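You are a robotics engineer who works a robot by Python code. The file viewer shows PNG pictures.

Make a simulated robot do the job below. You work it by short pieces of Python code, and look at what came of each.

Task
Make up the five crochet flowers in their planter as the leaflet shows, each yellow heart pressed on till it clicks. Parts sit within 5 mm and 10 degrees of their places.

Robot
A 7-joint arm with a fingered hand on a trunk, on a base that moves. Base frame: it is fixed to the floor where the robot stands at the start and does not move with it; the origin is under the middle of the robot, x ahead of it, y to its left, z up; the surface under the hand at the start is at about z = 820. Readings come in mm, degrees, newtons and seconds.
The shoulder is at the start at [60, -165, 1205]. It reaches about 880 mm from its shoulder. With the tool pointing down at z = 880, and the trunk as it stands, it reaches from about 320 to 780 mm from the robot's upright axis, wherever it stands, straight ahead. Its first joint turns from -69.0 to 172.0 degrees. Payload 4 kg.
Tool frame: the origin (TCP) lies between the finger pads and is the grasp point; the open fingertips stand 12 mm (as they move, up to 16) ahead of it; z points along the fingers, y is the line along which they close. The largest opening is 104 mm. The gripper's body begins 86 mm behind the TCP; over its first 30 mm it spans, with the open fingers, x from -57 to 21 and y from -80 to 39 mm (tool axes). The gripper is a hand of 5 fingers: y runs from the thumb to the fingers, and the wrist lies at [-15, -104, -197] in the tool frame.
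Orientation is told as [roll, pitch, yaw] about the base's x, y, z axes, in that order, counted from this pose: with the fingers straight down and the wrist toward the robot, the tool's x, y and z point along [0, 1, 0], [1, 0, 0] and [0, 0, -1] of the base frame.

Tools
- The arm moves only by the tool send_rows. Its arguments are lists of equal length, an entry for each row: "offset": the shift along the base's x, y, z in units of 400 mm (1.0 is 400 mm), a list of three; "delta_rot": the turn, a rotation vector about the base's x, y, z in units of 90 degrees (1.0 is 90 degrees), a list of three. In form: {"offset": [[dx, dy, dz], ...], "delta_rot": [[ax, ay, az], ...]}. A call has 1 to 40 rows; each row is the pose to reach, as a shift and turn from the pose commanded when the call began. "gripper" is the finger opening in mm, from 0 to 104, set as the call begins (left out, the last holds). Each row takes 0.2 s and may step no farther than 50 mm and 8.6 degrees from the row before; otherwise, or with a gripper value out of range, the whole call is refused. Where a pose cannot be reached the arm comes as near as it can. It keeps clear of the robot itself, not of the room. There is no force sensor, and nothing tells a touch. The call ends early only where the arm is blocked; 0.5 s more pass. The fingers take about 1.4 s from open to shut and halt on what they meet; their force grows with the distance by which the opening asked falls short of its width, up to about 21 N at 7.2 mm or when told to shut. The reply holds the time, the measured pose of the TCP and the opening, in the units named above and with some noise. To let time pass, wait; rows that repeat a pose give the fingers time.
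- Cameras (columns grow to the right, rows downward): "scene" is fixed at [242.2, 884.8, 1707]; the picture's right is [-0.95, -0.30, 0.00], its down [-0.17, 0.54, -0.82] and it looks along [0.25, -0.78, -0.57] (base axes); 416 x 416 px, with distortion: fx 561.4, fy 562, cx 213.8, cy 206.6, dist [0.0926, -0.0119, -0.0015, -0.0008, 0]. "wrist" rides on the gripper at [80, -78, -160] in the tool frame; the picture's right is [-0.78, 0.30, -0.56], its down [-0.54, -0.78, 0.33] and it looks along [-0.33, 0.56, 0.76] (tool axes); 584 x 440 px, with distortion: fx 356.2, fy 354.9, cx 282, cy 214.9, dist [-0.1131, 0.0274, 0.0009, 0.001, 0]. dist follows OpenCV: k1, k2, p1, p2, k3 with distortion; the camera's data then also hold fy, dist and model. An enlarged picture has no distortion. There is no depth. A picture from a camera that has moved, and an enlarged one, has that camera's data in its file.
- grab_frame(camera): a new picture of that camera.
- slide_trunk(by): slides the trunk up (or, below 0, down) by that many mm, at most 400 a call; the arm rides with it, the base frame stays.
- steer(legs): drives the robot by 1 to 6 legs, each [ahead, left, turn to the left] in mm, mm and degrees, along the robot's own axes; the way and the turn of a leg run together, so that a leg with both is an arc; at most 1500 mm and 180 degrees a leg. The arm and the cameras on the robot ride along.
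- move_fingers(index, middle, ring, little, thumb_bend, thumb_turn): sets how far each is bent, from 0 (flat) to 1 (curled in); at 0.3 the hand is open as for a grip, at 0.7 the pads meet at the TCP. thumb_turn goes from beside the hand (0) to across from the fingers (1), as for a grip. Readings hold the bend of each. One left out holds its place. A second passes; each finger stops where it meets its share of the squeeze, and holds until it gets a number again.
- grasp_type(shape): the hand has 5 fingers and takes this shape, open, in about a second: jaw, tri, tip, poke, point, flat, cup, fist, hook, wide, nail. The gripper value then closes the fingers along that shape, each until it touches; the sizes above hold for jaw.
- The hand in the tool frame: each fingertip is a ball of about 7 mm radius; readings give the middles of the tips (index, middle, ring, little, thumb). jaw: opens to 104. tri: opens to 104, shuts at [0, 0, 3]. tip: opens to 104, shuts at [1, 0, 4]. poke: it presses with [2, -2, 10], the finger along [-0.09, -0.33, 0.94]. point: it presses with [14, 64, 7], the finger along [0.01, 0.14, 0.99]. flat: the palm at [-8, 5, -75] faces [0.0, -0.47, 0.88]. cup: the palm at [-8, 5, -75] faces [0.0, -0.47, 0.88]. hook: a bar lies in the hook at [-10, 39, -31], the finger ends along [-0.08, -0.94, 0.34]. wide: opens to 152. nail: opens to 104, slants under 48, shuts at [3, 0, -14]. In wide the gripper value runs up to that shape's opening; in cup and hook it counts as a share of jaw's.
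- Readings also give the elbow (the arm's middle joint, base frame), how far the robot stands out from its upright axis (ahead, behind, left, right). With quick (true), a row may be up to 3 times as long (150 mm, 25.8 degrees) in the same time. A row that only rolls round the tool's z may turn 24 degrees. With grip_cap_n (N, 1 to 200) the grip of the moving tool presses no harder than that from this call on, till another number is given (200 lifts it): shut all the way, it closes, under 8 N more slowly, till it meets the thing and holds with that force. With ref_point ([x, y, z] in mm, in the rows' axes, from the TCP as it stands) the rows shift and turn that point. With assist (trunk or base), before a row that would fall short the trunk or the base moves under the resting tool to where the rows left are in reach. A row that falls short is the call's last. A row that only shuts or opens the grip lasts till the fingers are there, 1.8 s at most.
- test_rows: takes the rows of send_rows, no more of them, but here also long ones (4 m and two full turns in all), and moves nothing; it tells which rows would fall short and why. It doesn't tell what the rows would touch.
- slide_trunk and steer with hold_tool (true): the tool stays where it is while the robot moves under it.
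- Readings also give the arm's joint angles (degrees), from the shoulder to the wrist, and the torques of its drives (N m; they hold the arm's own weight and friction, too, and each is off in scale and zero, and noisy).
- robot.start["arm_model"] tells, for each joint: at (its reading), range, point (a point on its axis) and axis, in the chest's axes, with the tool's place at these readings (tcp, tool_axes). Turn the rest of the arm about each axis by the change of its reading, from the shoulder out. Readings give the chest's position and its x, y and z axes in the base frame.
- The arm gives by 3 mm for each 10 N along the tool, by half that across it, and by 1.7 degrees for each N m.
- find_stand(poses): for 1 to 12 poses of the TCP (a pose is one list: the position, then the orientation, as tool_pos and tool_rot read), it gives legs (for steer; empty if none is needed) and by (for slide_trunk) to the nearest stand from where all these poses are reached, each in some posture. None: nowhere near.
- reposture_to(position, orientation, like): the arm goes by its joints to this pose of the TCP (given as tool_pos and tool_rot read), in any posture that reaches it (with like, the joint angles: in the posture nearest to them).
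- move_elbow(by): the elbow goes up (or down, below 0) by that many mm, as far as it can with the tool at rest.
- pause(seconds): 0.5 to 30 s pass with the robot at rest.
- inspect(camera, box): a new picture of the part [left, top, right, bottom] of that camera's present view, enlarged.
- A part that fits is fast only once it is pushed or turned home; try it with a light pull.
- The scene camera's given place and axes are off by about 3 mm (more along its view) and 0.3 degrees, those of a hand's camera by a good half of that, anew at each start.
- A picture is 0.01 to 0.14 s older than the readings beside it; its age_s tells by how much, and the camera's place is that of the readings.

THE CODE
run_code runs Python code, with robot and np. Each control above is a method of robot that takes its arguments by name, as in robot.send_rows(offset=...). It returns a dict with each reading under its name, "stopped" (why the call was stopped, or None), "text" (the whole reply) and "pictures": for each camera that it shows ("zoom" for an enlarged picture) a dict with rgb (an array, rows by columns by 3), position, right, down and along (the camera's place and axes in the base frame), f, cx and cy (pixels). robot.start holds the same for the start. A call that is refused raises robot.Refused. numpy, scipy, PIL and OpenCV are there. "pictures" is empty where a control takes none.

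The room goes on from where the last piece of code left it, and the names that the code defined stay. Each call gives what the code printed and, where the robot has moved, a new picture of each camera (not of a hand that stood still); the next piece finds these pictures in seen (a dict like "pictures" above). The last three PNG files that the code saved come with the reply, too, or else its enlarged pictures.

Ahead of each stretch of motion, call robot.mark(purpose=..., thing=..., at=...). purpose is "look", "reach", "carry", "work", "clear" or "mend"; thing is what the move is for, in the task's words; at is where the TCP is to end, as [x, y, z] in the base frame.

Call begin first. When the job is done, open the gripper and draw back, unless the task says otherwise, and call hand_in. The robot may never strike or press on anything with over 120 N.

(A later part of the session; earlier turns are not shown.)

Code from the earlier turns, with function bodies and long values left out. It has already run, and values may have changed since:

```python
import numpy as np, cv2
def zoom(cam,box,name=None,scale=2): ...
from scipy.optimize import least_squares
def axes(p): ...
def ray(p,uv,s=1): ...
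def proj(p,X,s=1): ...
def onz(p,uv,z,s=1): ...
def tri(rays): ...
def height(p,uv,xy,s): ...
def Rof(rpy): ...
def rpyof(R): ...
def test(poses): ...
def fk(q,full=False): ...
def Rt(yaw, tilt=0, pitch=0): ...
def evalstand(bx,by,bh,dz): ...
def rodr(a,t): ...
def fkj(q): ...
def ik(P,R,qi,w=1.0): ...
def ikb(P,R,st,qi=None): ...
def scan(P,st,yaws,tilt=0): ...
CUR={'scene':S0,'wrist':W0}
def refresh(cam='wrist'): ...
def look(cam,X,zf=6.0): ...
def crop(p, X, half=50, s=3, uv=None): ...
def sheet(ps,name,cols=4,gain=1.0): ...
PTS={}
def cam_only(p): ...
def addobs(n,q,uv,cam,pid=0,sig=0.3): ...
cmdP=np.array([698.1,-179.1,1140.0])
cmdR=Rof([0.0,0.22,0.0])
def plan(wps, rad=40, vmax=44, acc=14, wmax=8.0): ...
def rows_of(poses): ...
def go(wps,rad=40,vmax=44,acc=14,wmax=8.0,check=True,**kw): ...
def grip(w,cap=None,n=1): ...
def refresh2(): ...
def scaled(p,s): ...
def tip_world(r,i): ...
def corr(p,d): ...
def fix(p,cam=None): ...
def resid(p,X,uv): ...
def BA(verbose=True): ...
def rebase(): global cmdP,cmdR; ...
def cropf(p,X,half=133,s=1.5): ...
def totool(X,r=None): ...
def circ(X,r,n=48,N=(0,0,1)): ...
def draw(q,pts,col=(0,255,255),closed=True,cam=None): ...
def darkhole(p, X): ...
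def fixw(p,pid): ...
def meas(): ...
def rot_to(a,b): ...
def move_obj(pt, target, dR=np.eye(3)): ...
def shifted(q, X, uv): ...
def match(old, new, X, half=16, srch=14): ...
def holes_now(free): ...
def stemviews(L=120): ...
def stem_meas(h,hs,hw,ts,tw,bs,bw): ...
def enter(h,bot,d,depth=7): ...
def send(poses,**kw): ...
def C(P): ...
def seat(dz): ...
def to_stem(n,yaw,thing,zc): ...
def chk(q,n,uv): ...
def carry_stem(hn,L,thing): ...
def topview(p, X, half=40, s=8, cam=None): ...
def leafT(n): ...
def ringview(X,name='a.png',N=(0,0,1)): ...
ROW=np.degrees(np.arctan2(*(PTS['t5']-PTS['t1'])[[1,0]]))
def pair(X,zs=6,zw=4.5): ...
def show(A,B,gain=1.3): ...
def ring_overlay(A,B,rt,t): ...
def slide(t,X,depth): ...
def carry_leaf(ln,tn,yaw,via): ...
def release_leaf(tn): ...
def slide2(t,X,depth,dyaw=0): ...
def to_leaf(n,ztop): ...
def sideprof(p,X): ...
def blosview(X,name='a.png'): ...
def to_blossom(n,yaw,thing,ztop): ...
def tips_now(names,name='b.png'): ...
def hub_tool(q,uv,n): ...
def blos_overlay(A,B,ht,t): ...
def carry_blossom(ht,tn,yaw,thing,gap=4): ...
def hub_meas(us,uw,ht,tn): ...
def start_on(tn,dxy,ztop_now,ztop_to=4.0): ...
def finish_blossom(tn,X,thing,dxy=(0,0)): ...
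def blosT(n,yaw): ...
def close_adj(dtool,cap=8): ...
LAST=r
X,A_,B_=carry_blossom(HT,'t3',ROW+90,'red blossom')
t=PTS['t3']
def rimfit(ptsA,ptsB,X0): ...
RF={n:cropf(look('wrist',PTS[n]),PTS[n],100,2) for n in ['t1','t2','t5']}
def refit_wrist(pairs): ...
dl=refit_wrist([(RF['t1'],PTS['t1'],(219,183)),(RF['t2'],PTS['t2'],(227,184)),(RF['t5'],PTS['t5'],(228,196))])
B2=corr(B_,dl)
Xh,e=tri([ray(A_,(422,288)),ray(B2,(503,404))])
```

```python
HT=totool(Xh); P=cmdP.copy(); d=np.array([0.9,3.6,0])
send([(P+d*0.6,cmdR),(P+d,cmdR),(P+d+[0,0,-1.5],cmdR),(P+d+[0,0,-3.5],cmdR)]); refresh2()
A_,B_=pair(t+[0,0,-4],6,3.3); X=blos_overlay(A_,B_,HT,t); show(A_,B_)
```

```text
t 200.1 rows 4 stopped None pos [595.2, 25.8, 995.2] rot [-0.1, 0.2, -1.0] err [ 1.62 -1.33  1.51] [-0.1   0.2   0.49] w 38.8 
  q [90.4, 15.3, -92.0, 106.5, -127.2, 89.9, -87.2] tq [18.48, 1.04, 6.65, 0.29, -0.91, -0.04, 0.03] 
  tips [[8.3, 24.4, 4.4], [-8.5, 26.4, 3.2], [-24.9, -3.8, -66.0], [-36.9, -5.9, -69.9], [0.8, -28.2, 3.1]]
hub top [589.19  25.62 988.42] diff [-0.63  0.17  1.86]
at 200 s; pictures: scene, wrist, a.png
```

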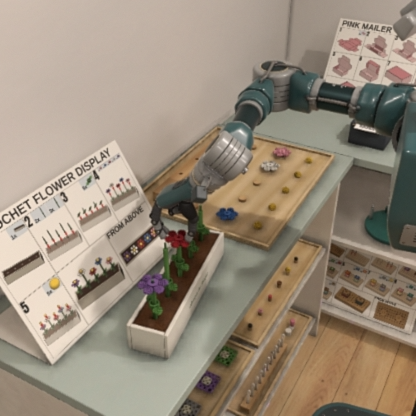

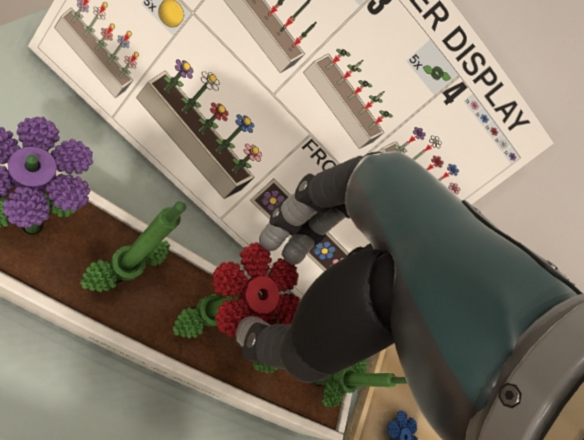

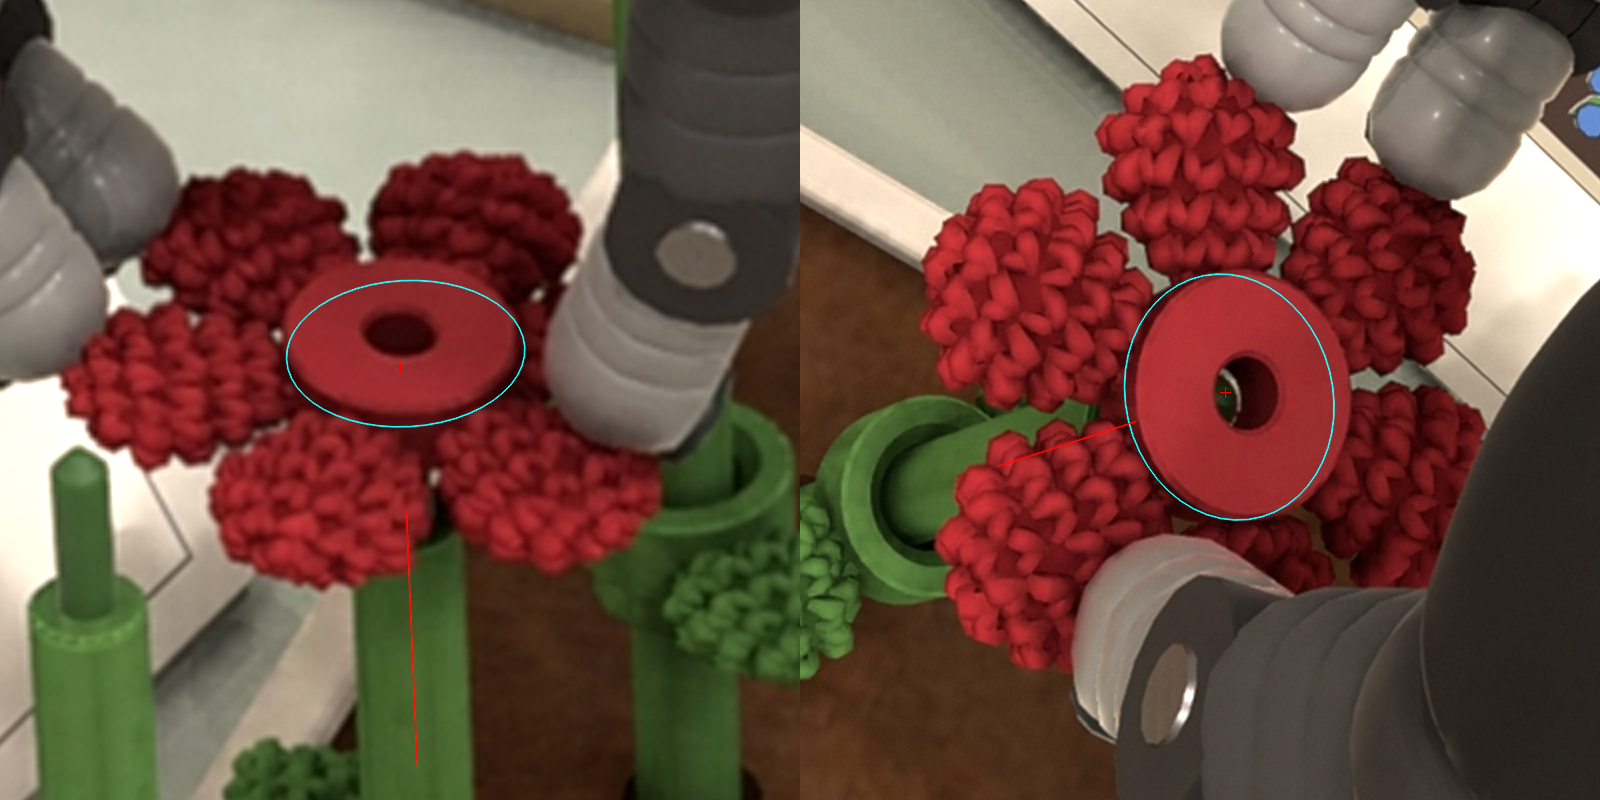

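```python
finish_blossom('t3',t+[0,0,3.6],'red blossom',(0,0))
```

```text
t 201.1 rows 3 stopped None pos [595.4, 25.8, 983.2] rot [-0.1, 0.2, -1.0] err [ 1.82 -1.33  1.41] [-0.1   0.2   0.49] w 38.8 
  q [89.5, 15.3, -93.0, 106.4, -128.4, 89.2, -86.6] tq [18.01, 0.7, 6.73, -0.09, -0.87, -0.05, -0.1] 
  tips [[8.3, 24.4, 4.4], [-8.5, 26.4, 3.2], [-24.9, -3.8, -66.0], [-36.9, -5.9, -69.9], [0.8, -28.2, 3.1]]
t 202.3 rows 1 stopped None pos [595.6, 25.8, 983.5] rot [-0.1, 0.2, -1.0] err [ 2.02 -1.33  1.71] [-0.1   0.2   0.49] w 69.0 
  q [89.5, 15.3, -93.0, 106.4, -128.4, 89.1, -86.6] tq [18.61, 0.27, 6.9, 0.11, -0.84, -0.01, -0.06] 
  tips [[9.4, 42.1, 4.3], [-8.8, 42.5, 3.9], [-25.3, -7.0, -54.7], [-35.4, -8.5, -62.4], [0.5, -42.7, 3.1]]
at 202 s; pictures: scene, wrist, a.png
```

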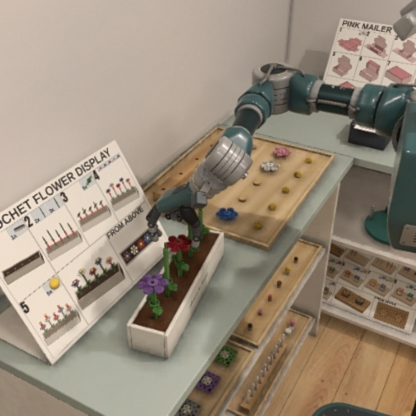

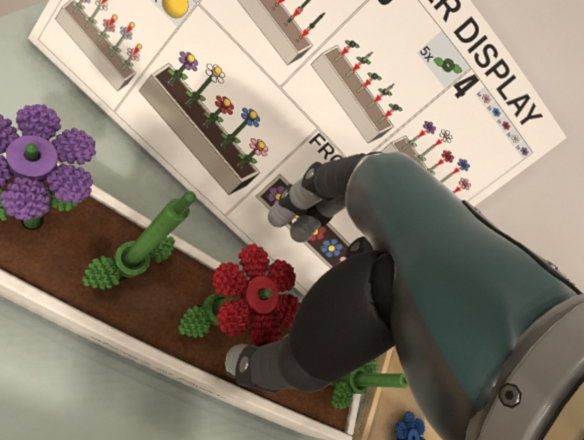

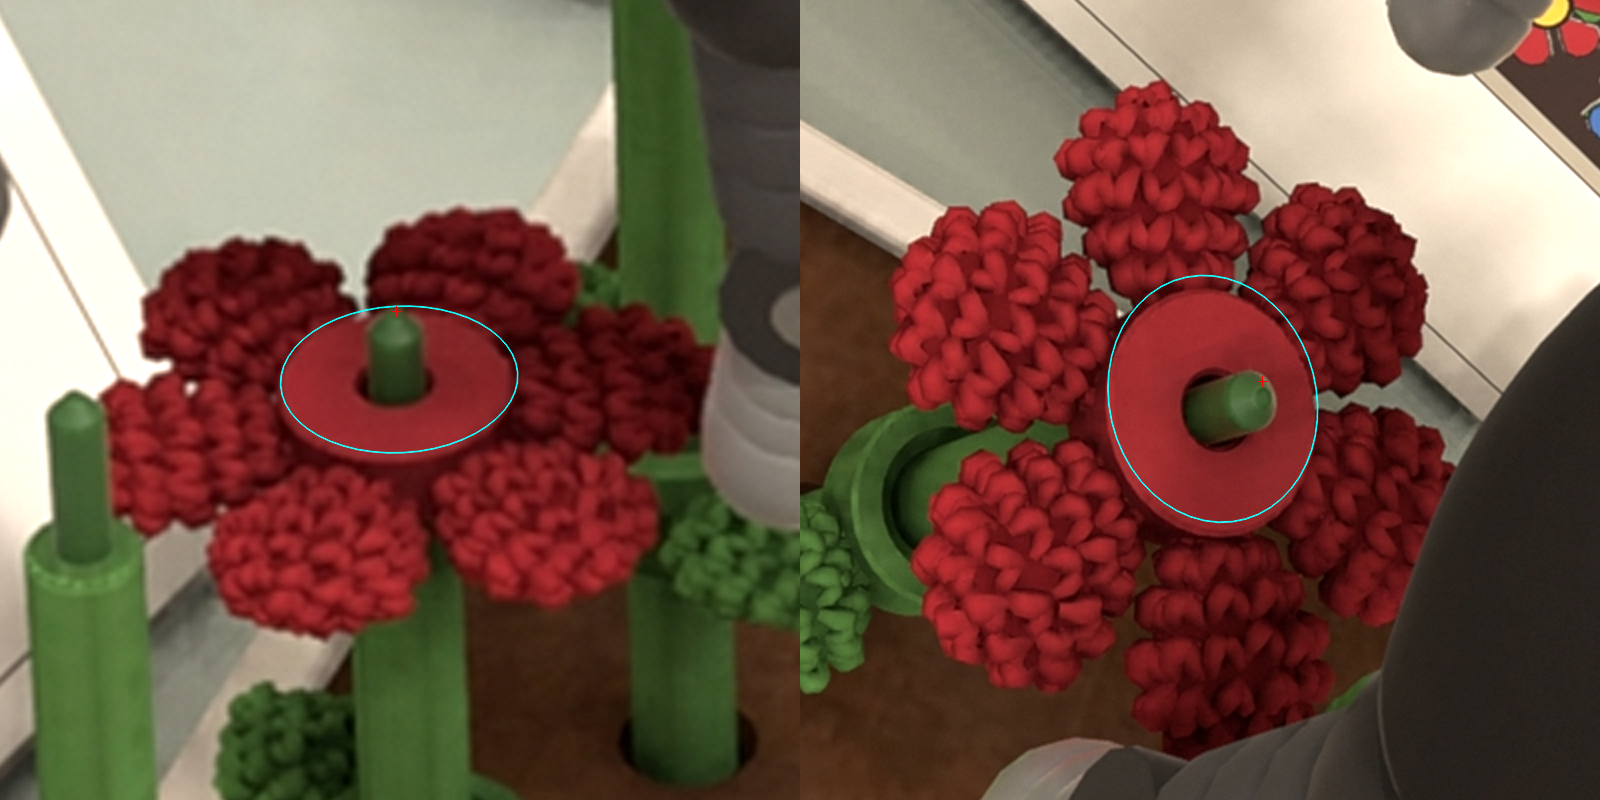

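```python
def blosT(n,yaw):
    b=PTS[n]; return np.array([b[0],b[1],844.3])-Rt(yaw)@np.array([0,-3.5,0])
OFF=np.array([1.5,-1.0,1.2])
for yaw in (-10.6,-70.6):
    wps,rad=to_blossom('b5',yaw,'pink blossom',1055); poses=plan(wps,rad)
    tx=robot.test_rows(**rows_of(poses))['text']; print(yaw,len(poses),tx[:300])
    if tx.startswith('every'): break
send(poses,gripper=74); refresh2(); q=blosview(PTS['b5'])
```

```text
-10.6 22 would fall short: row 19, 20, 21, 22 (row 19: joint 7 at its end (1 is at the shoulder); short by 12.0 mm and 1.0 degrees; another posture of the arm reaches the last pose; with assist the robot looks for a place from which the rows are in reach)
fingertips at the last pose, as now bent (base frame)
-70.6 22 every row is in reach
fingertips at the last pose, as now bent (base frame): [[528.0, -699.0, 841.0], [511.0, -705.0, 842.0], [480.0, -664.0, 901.0], [469.0, -667.0, 908.0], [491.0, -622.0, 843.0]]
t 207.5 rows 22 stopped None pos [504.9, -662.5, 846.4] rot [-0.1, -0.1, -70.2] err [ 0.76 -0.99  3.3 ] [-0.13  0.06  0.4 ] w 72.3 
  q [77.5, 87.9, -105.1, 93.3, -134.7, 60.5, -82.8] tq [8.31, 3.78, 6.14, -0.38, -0.71, 0.06, -0.04] 
  tips [[9.3, 43.9, 4.5], [-9.6, 43.9, 4.1], [-25.3, -7.0, -54.7], [-35.4, -8.5, -62.4], [0.1, -45.1, 3.1]]
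hub in tool [ 0.72 -3.24  0.37]
at 208 s; pictures: scene, wrist, a.png
```

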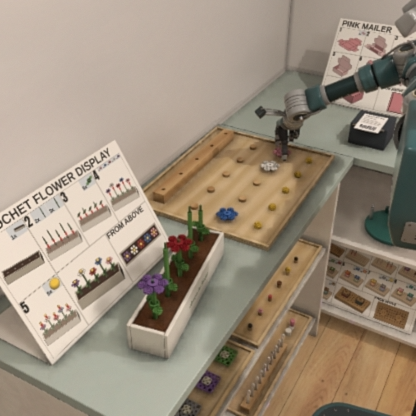

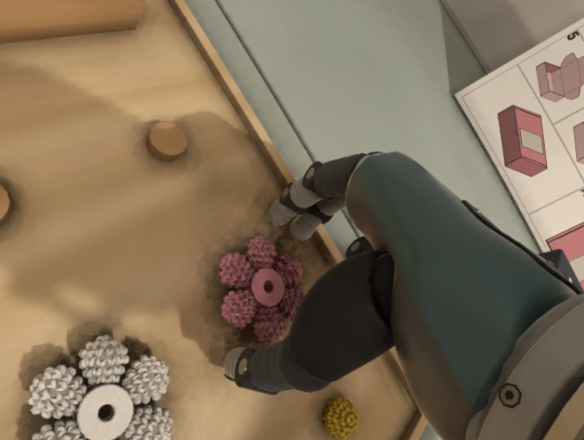

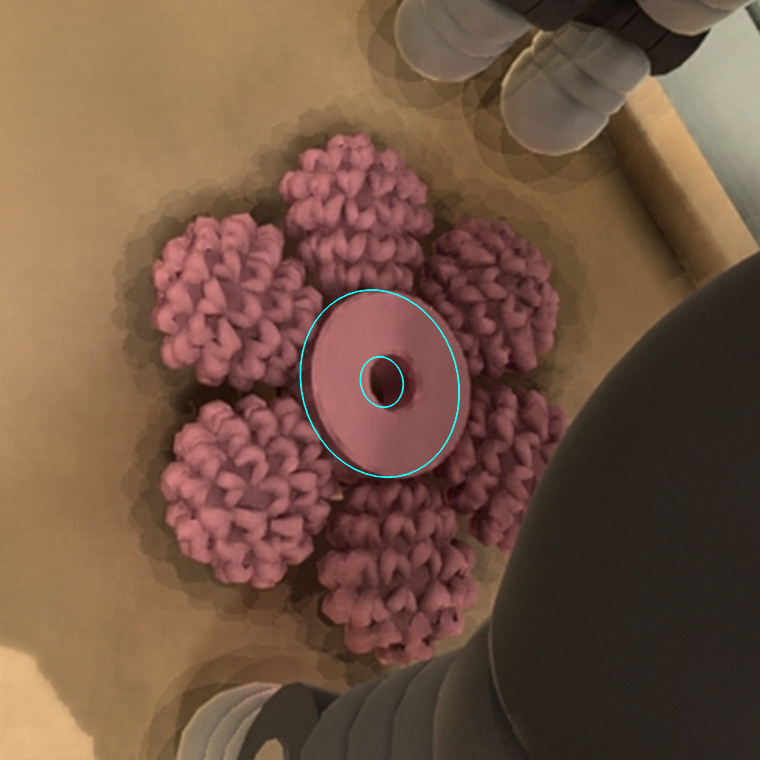

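```python
t0=hub_tool(q,(393,382),'b5')
def close_blossom(n,ztarget=844.2):
    dz=ztarget-LAST['tool_pos'][2]
    if abs(dz)>1.0: send([(cmdP+[0,0,dz],cmdR)])
    assert 842<LAST['tool_pos'][2]<845.6
    grip(0,cap=6)
    if LAST['width']>45.6 or LAST['fingertips'][2][2]>-57:
        r=robot.pause(seconds=0.6); globals()['LAST']=r; print(r['fingertips'],r['width'],r['tool_pos'])
    refresh2(); return blosview(PTS[n])
q=close_blossom('b5')
```

```text
hub in tool [-0.65 -2.6   0.37]
t 208.1 rows 1 stopped None pos [505.6, -661.3, 844.1] rot [-0.1, -0.1, -70.2] err [1.46 0.21 3.2 ] [-0.13  0.06  0.4 ] w 72.3 
  q [77.3, 87.5, -105.2, 92.8, -134.7, 60.2, -82.6] tq [7.89, 4.01, 6.12, -0.35, -0.73, 0.04, -0.03] 
  tips [[9.3, 43.9, 4.5], [-9.6, 43.9, 4.1], [-25.3, -7.0, -54.7], [-35.4, -8.5, -62.4], [0.1, -45.1, 3.1]]
t 209.6 rows 1 stopped None pos [505.4, -661.4, 844.3] rot [-0.1, -0.1, -70.2] err [1.26 0.11 3.4 ] [-0.13  0.06  0.4 ] w 47.4 
  q [77.3, 87.6, -105.2, 92.9, -134.7, 60.2, -82.6] tq [8.35, 3.93, 6.17, -0.32, -0.75, 0.04, 0.01] 
  tips [[8.7, 29.7, 4.6], [-8.6, 30.8, 3.5], [-24.7, -6.8, -57.7], [-36.0, -7.5, -64.4], [0.1, -31.9, 2.6]]
[[9.2, 28.8, 4.3], [-8.9, 29.4, 4.3], [-25.2, -7.1, -61.2], [-35.7, -7.6, -67.9], [0.1, -31.9, 2.6]] 46.4 [505.5, -661.4, 844.3]
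hub in tool [-0.22 -2.41 -1.73]
at 210 s; pictures: scene, wrist, a.png
```

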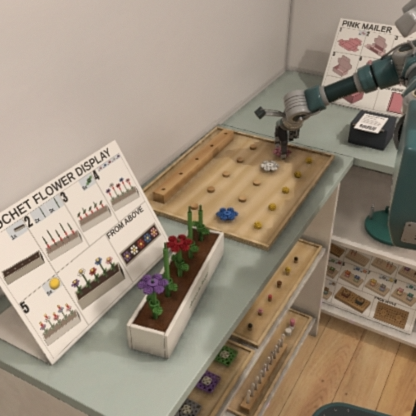

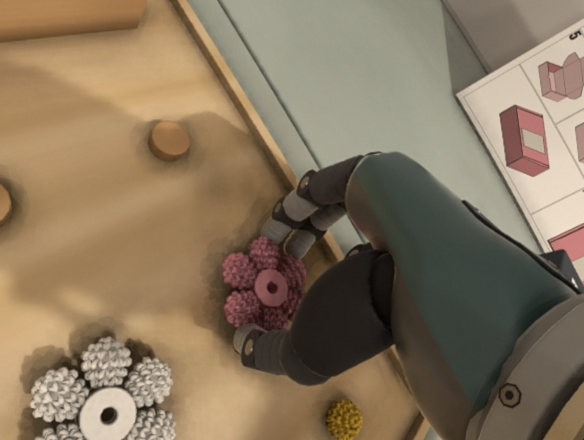

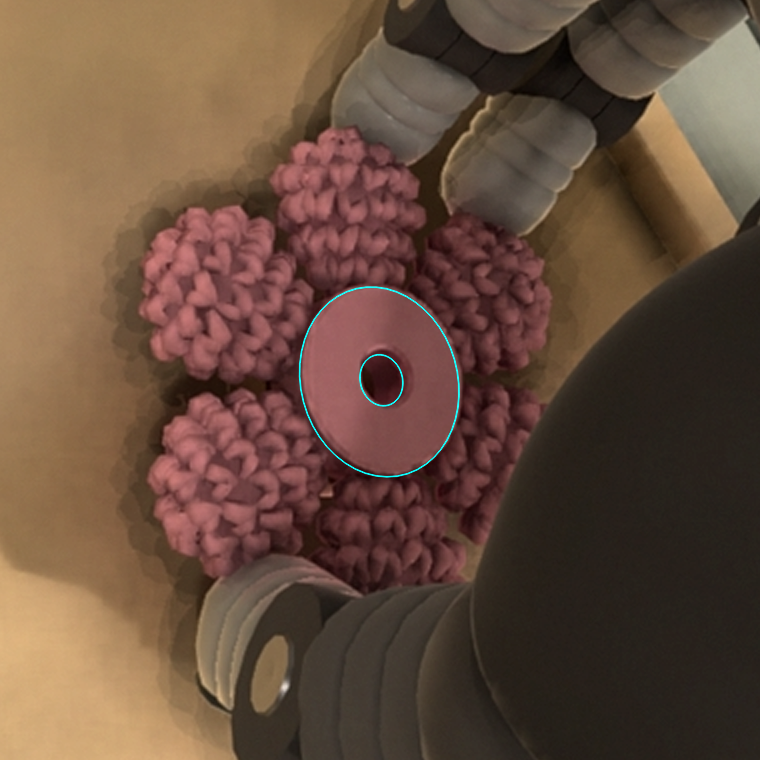

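```python
HT=hub_tool(q,(386,377),'b5'); OFF=np.array([1.6,-1.0,2.8])
def carry_blossom(ht,tn,yaw,thing,gap=4):
    t=PTS[tn]; R=Rt(yaw); T=t+[0,0,8+gap]-R@ht; y0=rpyof(cmdR)[2]
    robot.mark(purpose='carry',thing=thing,at=(T-[0,0,18+gap]).tolist())
    top=max(1052,T[2]+14) if tn!='t5' else 1015
    go([(cmdP+[0,0,45],cmdR),([T[0]-5,-215,top],Rt(y0*0.25+yaw*0.75)),(C([T[0],T[1],top+2]),R),(C(T),R,14)],rad=[25,70,12],acc=12)
    refresh2(); A,B=pair(t+[0,0,-2],6,3.3); X=blos_overlay(A,B,ht,t); show(A,B); return X,A,B
def refs(names):
    global RF
    RF={}
    for n in names:
        u,v=proj(fix(CUR['wrist'],'wrist'),PTS[n])
        if 10<u<574 and 10<v<430: RF[n]=cropf(look('wrist',PTS[n]),PTS[n],100,2)
    print(list(RF)); sheet(list(RF.values()),'b.png',4,1.2)
X,A_,B_=carry_blossom(HT,'t5',ROW+90,'pink blossom'); refs(['t3','t4'])
```

```text
hub in tool [-0.69 -1.83 -1.73]
t 214.2 rows 18 stopped None pos [585.7, -105.5, 995.9] rot [0.2, 0.1, -1.3] err [-1.11 -0.63  1.82] [0.2  0.1  0.19] w 46.3 
  q [89.1, 38.4, -91.7, 121.3, -128.7, 85.3, -93.6] tq [16.61, 0.87, 6.5, 0.42, -0.92, -0.2, -0.01] 
  tips [[9.2, 28.8, 4.3], [-8.9, 29.4, 4.3], [-25.2, -4.8, -64.9], [-36.9, -5.6, -70.1], [0.1, -31.9, 2.6]]
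hub top [ 583.85 -106.15  997.63] diff [-2.7   0.36 11.02]
['t3', 't4']
at 214 s; pictures: scene, wrist, a.png, b.png
```

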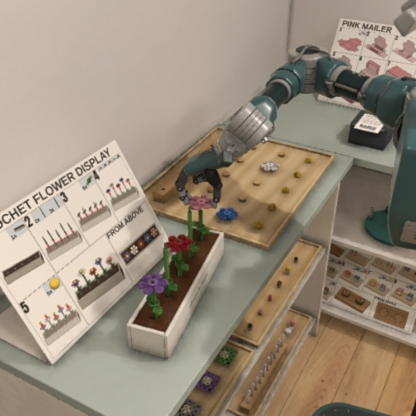

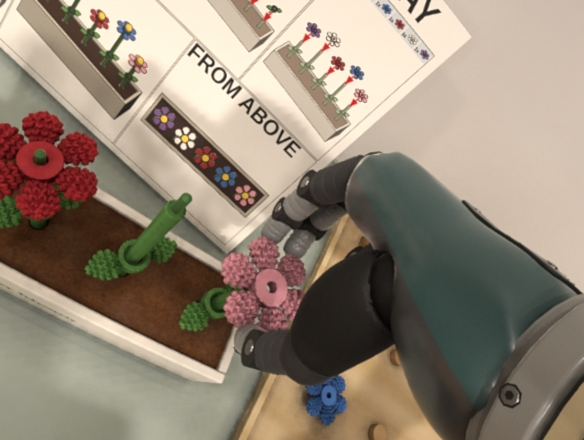

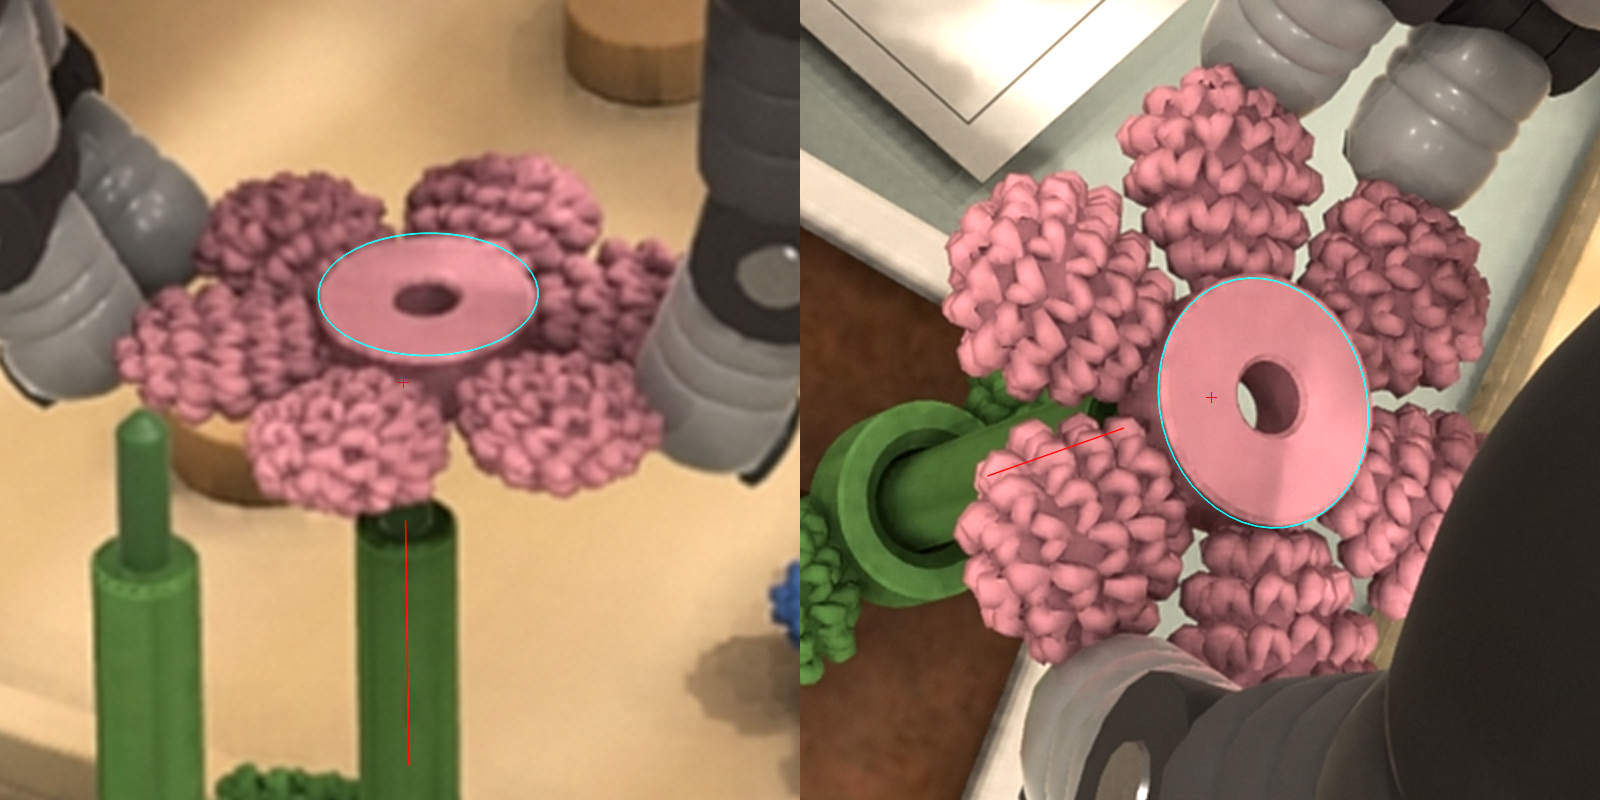

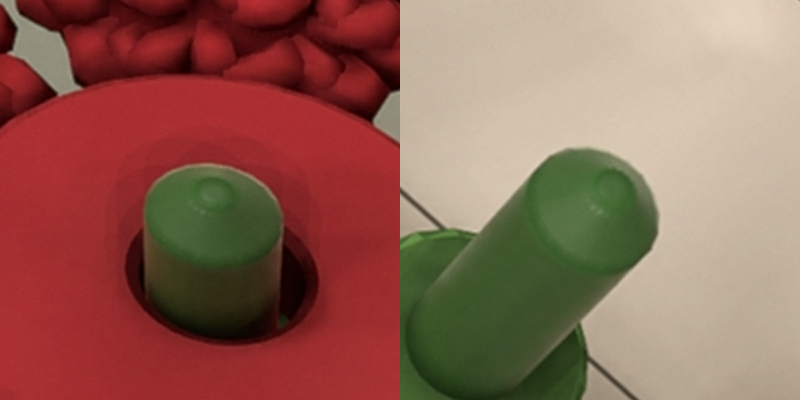

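```python
def hub_fix(tn,us,uw,ref):
    dl=refit_wrist([(RF[n],PTS[n],uv) for n,uv in ref.items()]); B2=corr(B_,dl); t=PTS[tn]
    X,e=tri([ray(A_,us),ray(B2,uw)]); print('hub-tip',X-t,e,'tool',totool(X)); return X,e
Xh,e=hub_fix('t5',(427,299),(470,397),{'t3':(214,191),'t4':(212,185)})
dv=Xh-PTS['t5']; assert max(e)<0.5 and 9<dv[2]<13
HT=totool(Xh); X,A_,B_=start_on('t5',dv[:2],dv[2],3.5)
```

```text
refit [-0.2   0.47 -0.27 -0.04 -0.05  0.03] [ 0.01  0.02 -0.   -0.03]
hub-tip [-2.46 -0.36  9.83] [0.09, 0.09] tool [-1.4  -1.57 -0.54]
t 215.4 rows 4 stopped None pos [591.7, -103.5, 992.9] rot [0.3, 0.0, -1.3] err [2.44 1.01 5.15] [ 0.3  -0.01  0.19] w 46.3 
  q [88.6, 38.0, -92.0, 120.2, -129.4, 84.5, -93.9] tq [15.75, 0.93, 5.6, 0.24, -0.53, -0.14, -0.07] 
  tips [[9.2, 28.8, 4.3], [-8.6, 28.4, 2.8], [-25.2, -4.8, -64.9], [-36.9, -5.6, -70.1], [0.1, -31.9, 2.6]]
hub top [ 590.1  -104.86  993.43] diff [3.54 1.64 6.82]
at 215 s; pictures: scene, wrist, a.png
```

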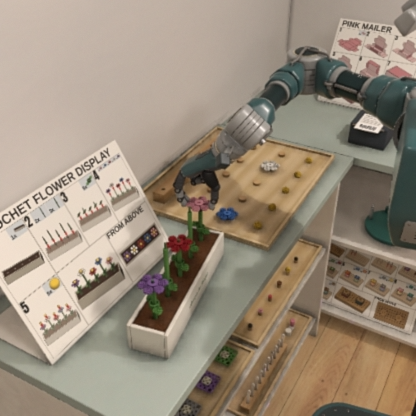

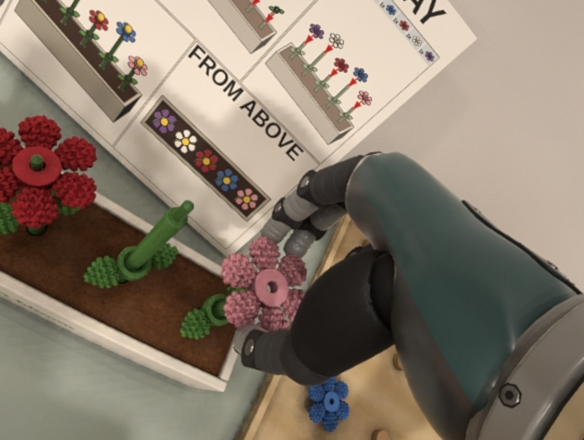

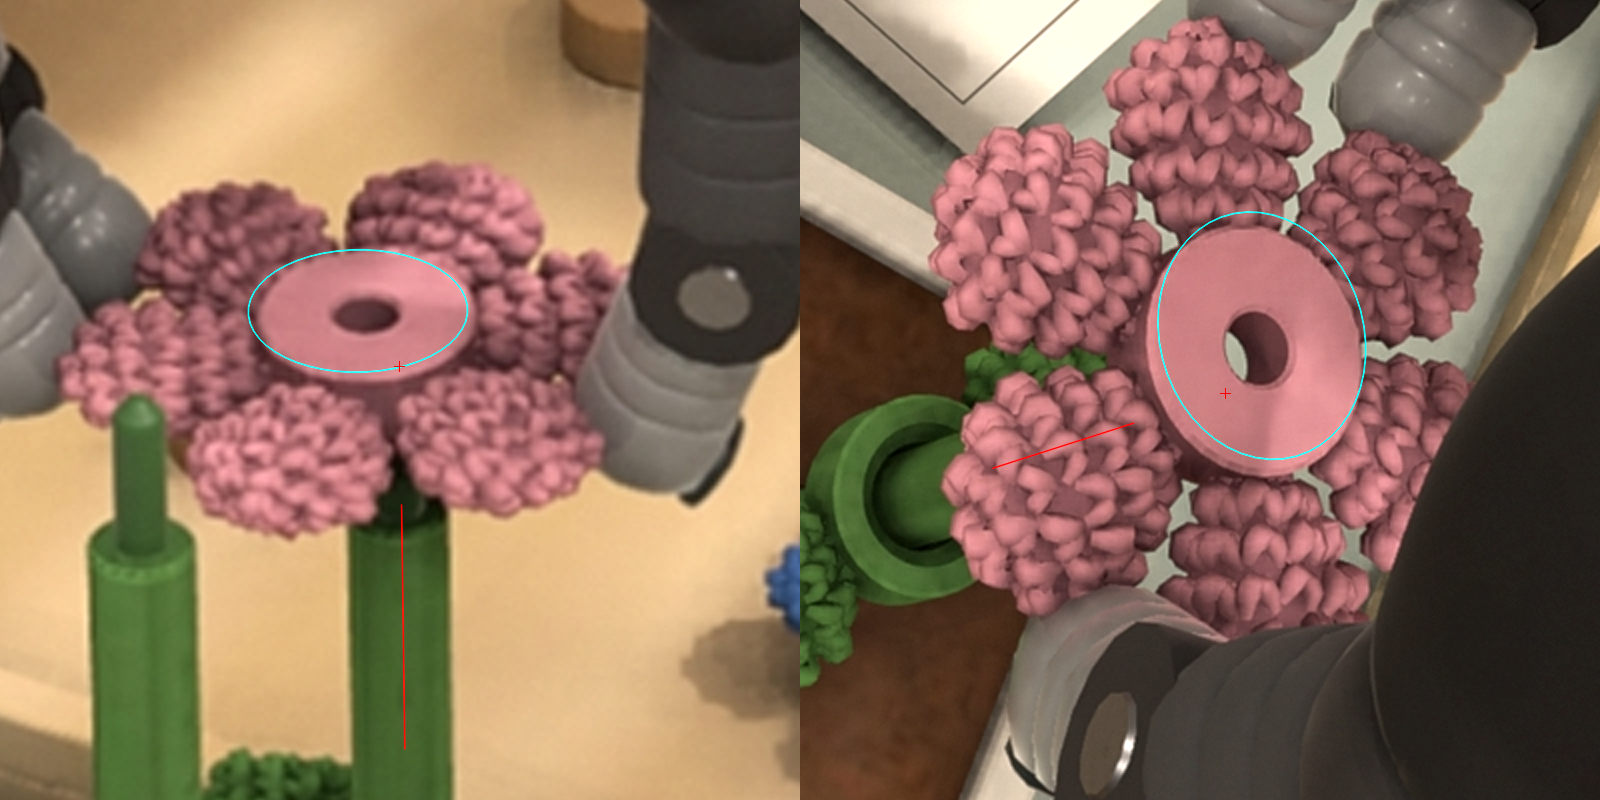

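```python
refs(['t3','t4'])
for dz in (6,7,8): print(dz,onz(A_,(366,315),PTS['t5'][2]+dz)-PTS['t5'],onz(B_,(460,348),PTS['t5'][2]+dz)-PTS['t5'])
```

```text
['t3', 't4']
6 [2.9  1.04 6.  ] [2.53 1.17 6.  ]
7 [2.42 2.43 7.  ] [2.08 1.68 7.  ]
8 [1.93 3.81 8.  ] [1.62 2.19 8.  ]
at 215 s; pictures: b.png
```

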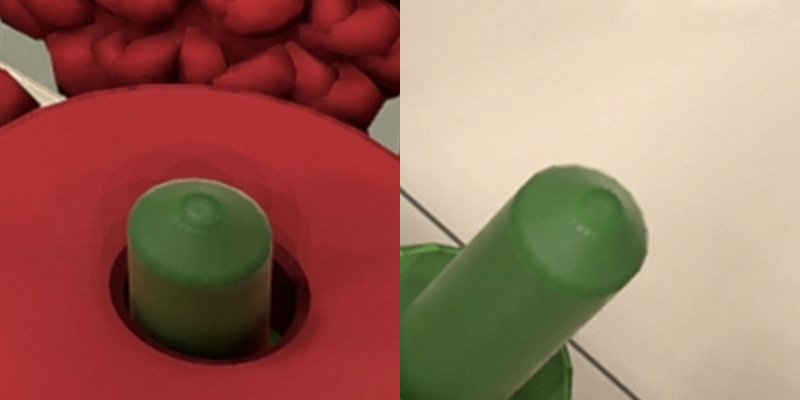

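```python
P=cmdP.copy(); d=np.array([-2.4,-1.1,0]); t=PTS['t5']
send([(P+d*0.3+[0,0,1],cmdR),(P+d*0.7+[0,0,1],cmdR),(P+d*0.95+[0,0,0.5],cmdR),(P+d+[0,0,-1],cmdR)]); refresh2()
A_,B_=pair(t+[0,0,-4],6,3.3); X=blos_overlay(A_,B_,HT,t); show(A_,B_)
```

```text
t 216.5 rows 4 stopped None pos [590.6, -104.1, 991.7] rot [0.2, 0.1, -1.3] err [3.74 1.51 4.95] [0.2  0.1  0.19] w 46.3 
  q [88.5, 38.3, -92.1, 120.7, -129.6, 84.6, -93.7] tq [14.34, 1.1, 4.87, 0.11, -0.39, -0.01, -0.09] 
  tips [[8.0, 29.1, 4.4], [-8.6, 28.4, 2.8], [-25.2, -4.8, -64.9], [-36.9, -5.6, -70.1], [0.1, -31.9, 2.6]]
hub top [ 589.   -105.46  992.23] diff [2.44 1.04 5.63]
at 216 s; pictures: scene, wrist, a.png
```

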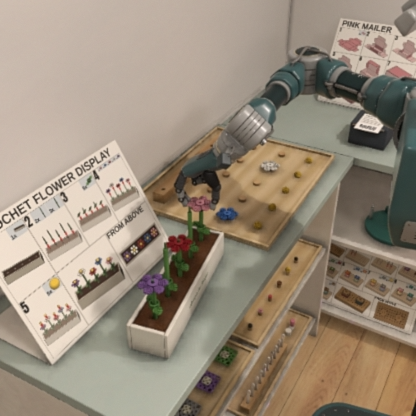

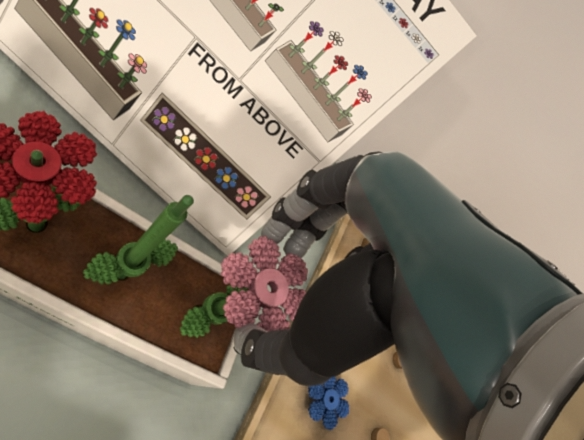

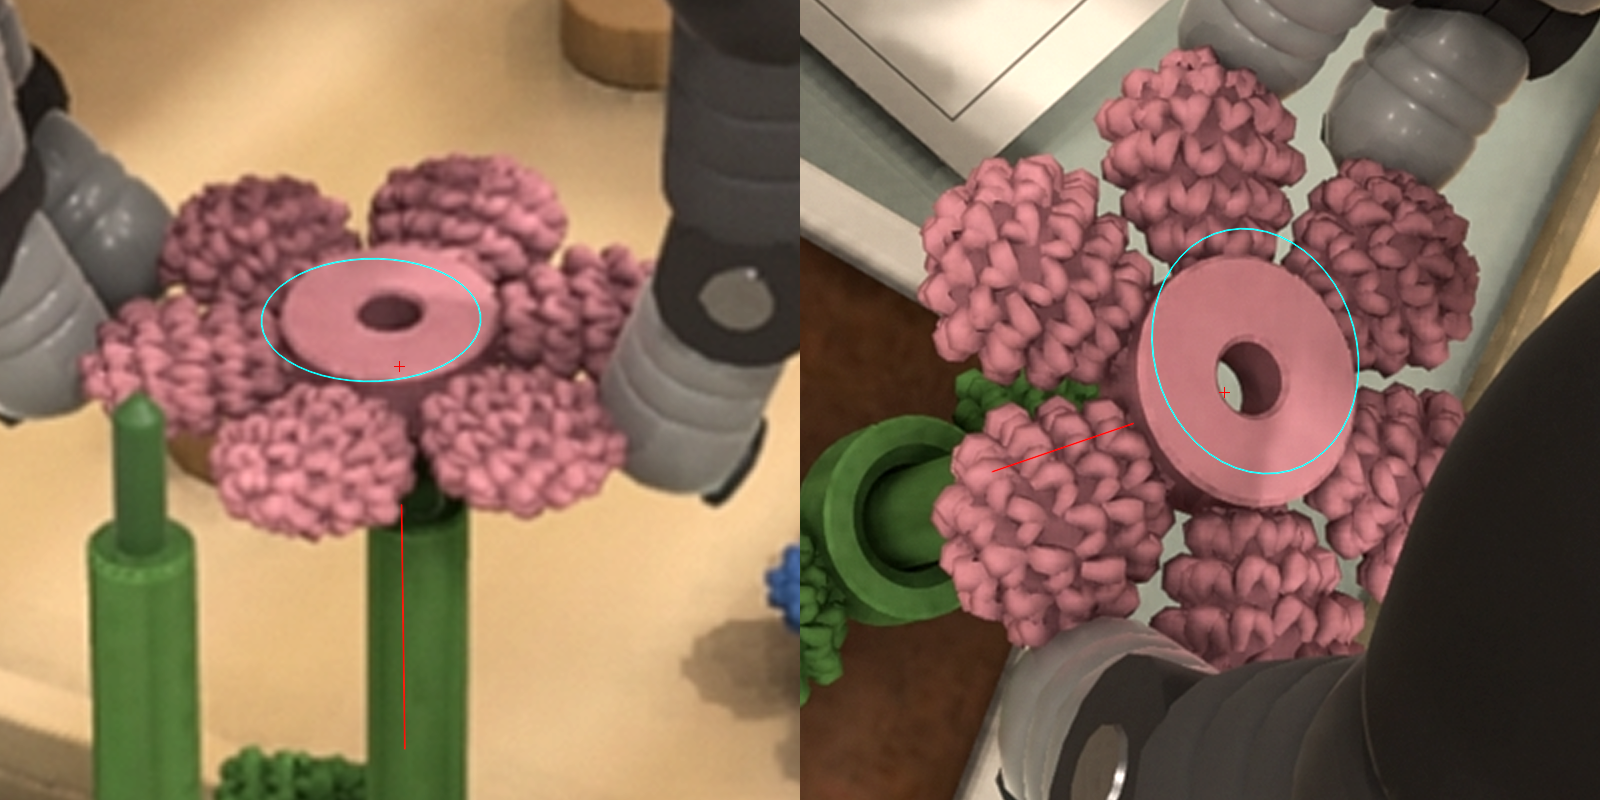

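```python
robot.mark(purpose='mend',thing='pink blossom',at=(cmdP+[0,0,5]+OFF).tolist())
P=cmdP.copy()
send([(P+[0,0,2],cmdR),(P+[0,0,4.3],cmdR),(P+[0,0,5.3],cmdR),(P+[0,0,5.5],cmdR)]); refresh2()
A_,B_=pair(t+[0,0,-4],6,3.3); X=blos_overlay(A_,B_,HT,t); show(A_,B_); refs(['t3','t4'])
```

```text
t 217.5 rows 4 stopped None pos [589.3, -105.5, 995.3] rot [0.1, 0.2, -1.3] err [2.44 0.11 3.05] [0.1  0.2  0.19] w 46.3 
  q [88.9, 38.5, -91.8, 120.8, -128.9, 84.9, -94.1] tq [17.14, 1.36, 6.91, 0.36, -0.8, -0.17, -0.05] 
  tips [[8.0, 29.1, 4.4], [-8.6, 28.4, 2.8], [-25.2, -4.8, -64.9], [-36.9, -5.6, -70.1], [0.1, -31.9, 2.6]]
hub top [ 587.7  -106.86  995.84] diff [ 1.14 -0.35  9.23]
['t3', 't4']
at 218 s; pictures: scene, wrist, a.png, b.png
```

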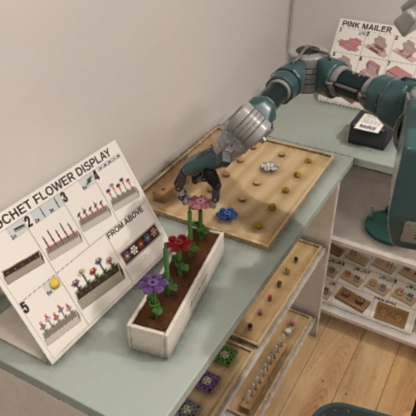

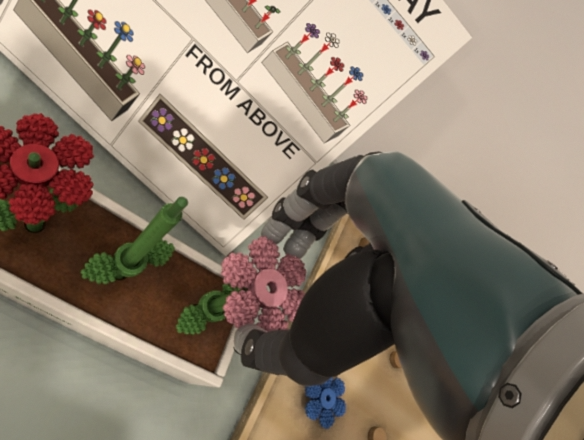

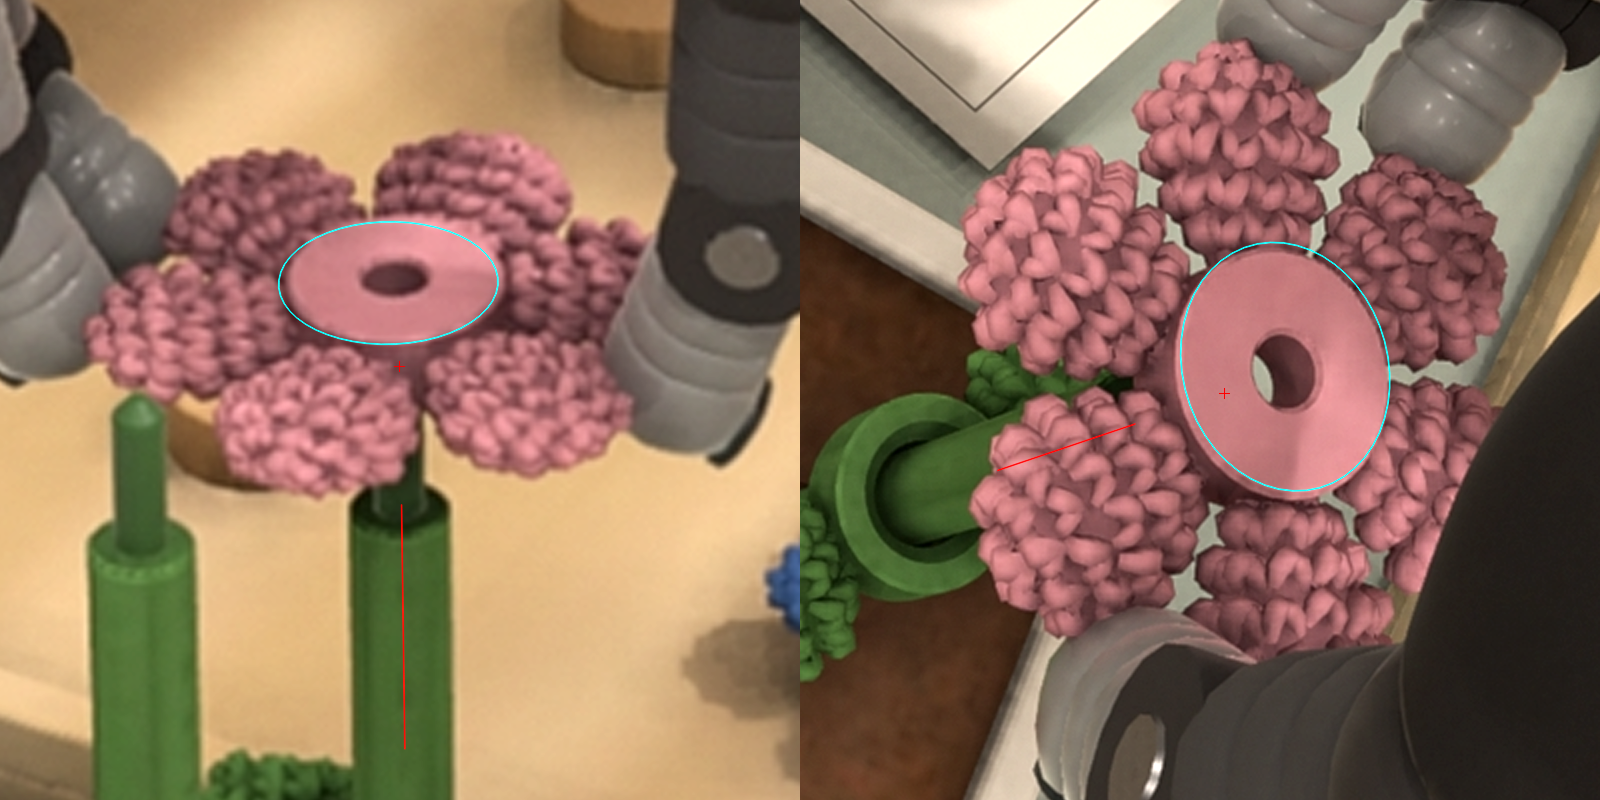

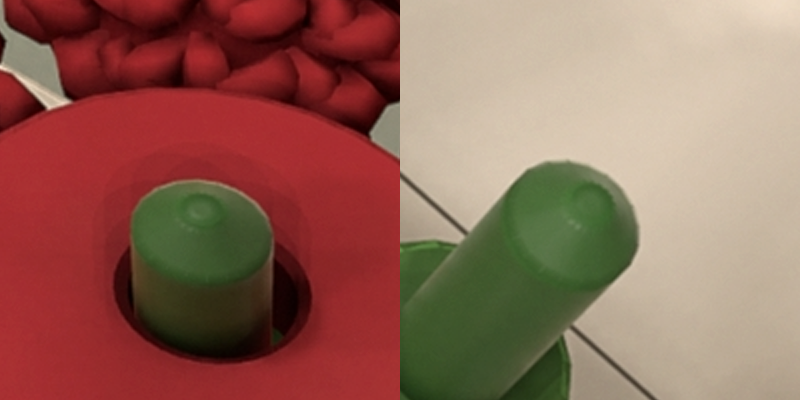

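```python
Xh,e=hub_fix('t5',(395,279),(487,372),{'t3':(202,208),'t4':(192,201)})
dv=Xh-t; assert np.linalg.norm(dv[:2])<1.8
HT=totool(Xh); robot.mark(purpose='carry',thing='pink blossom',at=(np.array(LAST['tool_pos'])-[0,0,dv[2]+8]).tolist())
def ease_on(tn,dv,to=3.0,gain=0.6,n=6):
    P=cmdP.copy(); d=np.r_[-dv[:2]*gain,0]; dz=dv[2]-to; ss=lambda u:(lambda u:u*u*(3-2*u))(min(max(u,0),1))
    send([(P+d*ss(k/(n*0.6))+[0,0,-dz*ss(k/n)],cmdR) for k in range(1,n+1)]); refresh2()
    A,B=pair(PTS[tn]+[0,0,-4],6,3.3); X=blos_overlay(A,B,HT,PTS[tn]); show(A,B); return X,A,B
X,A_,B_=ease_on('t5',dv,3.0,0.6,5)
```

```text
refit [ 0.53  0.09 -0.66  0.02 -0.03  0.08] [ 0.04  0.04 -0.04 -0.05]
hub-tip [ 0.56 -0.92  9.31] [0.06, 0.06] tool [-1.97 -2.14 -0.61]
t 218.9 rows 5 stopped None pos [589.5, -105.2, 987.8] rot [0.2, 0.1, -1.3] err [ 2.97 -0.14  1.86] [0.2  0.1  0.19] w 46.3 
  q [88.3, 38.3, -92.2, 120.8, -129.8, 84.6, -93.6] tq [15.97, 0.28, 6.68, 0.15, -0.85, -0.18, -0.12] 
  tips [[8.0, 29.1, 4.4], [-8.6, 28.4, 2.8], [-25.2, -4.8, -64.9], [-36.9, -5.6, -70.1], [0.1, -31.9, 2.6]]
hub top [ 587.31 -107.13  988.41] diff [ 0.76 -0.62  1.8 ]
at 219 s; pictures: scene, wrist, a.png
```

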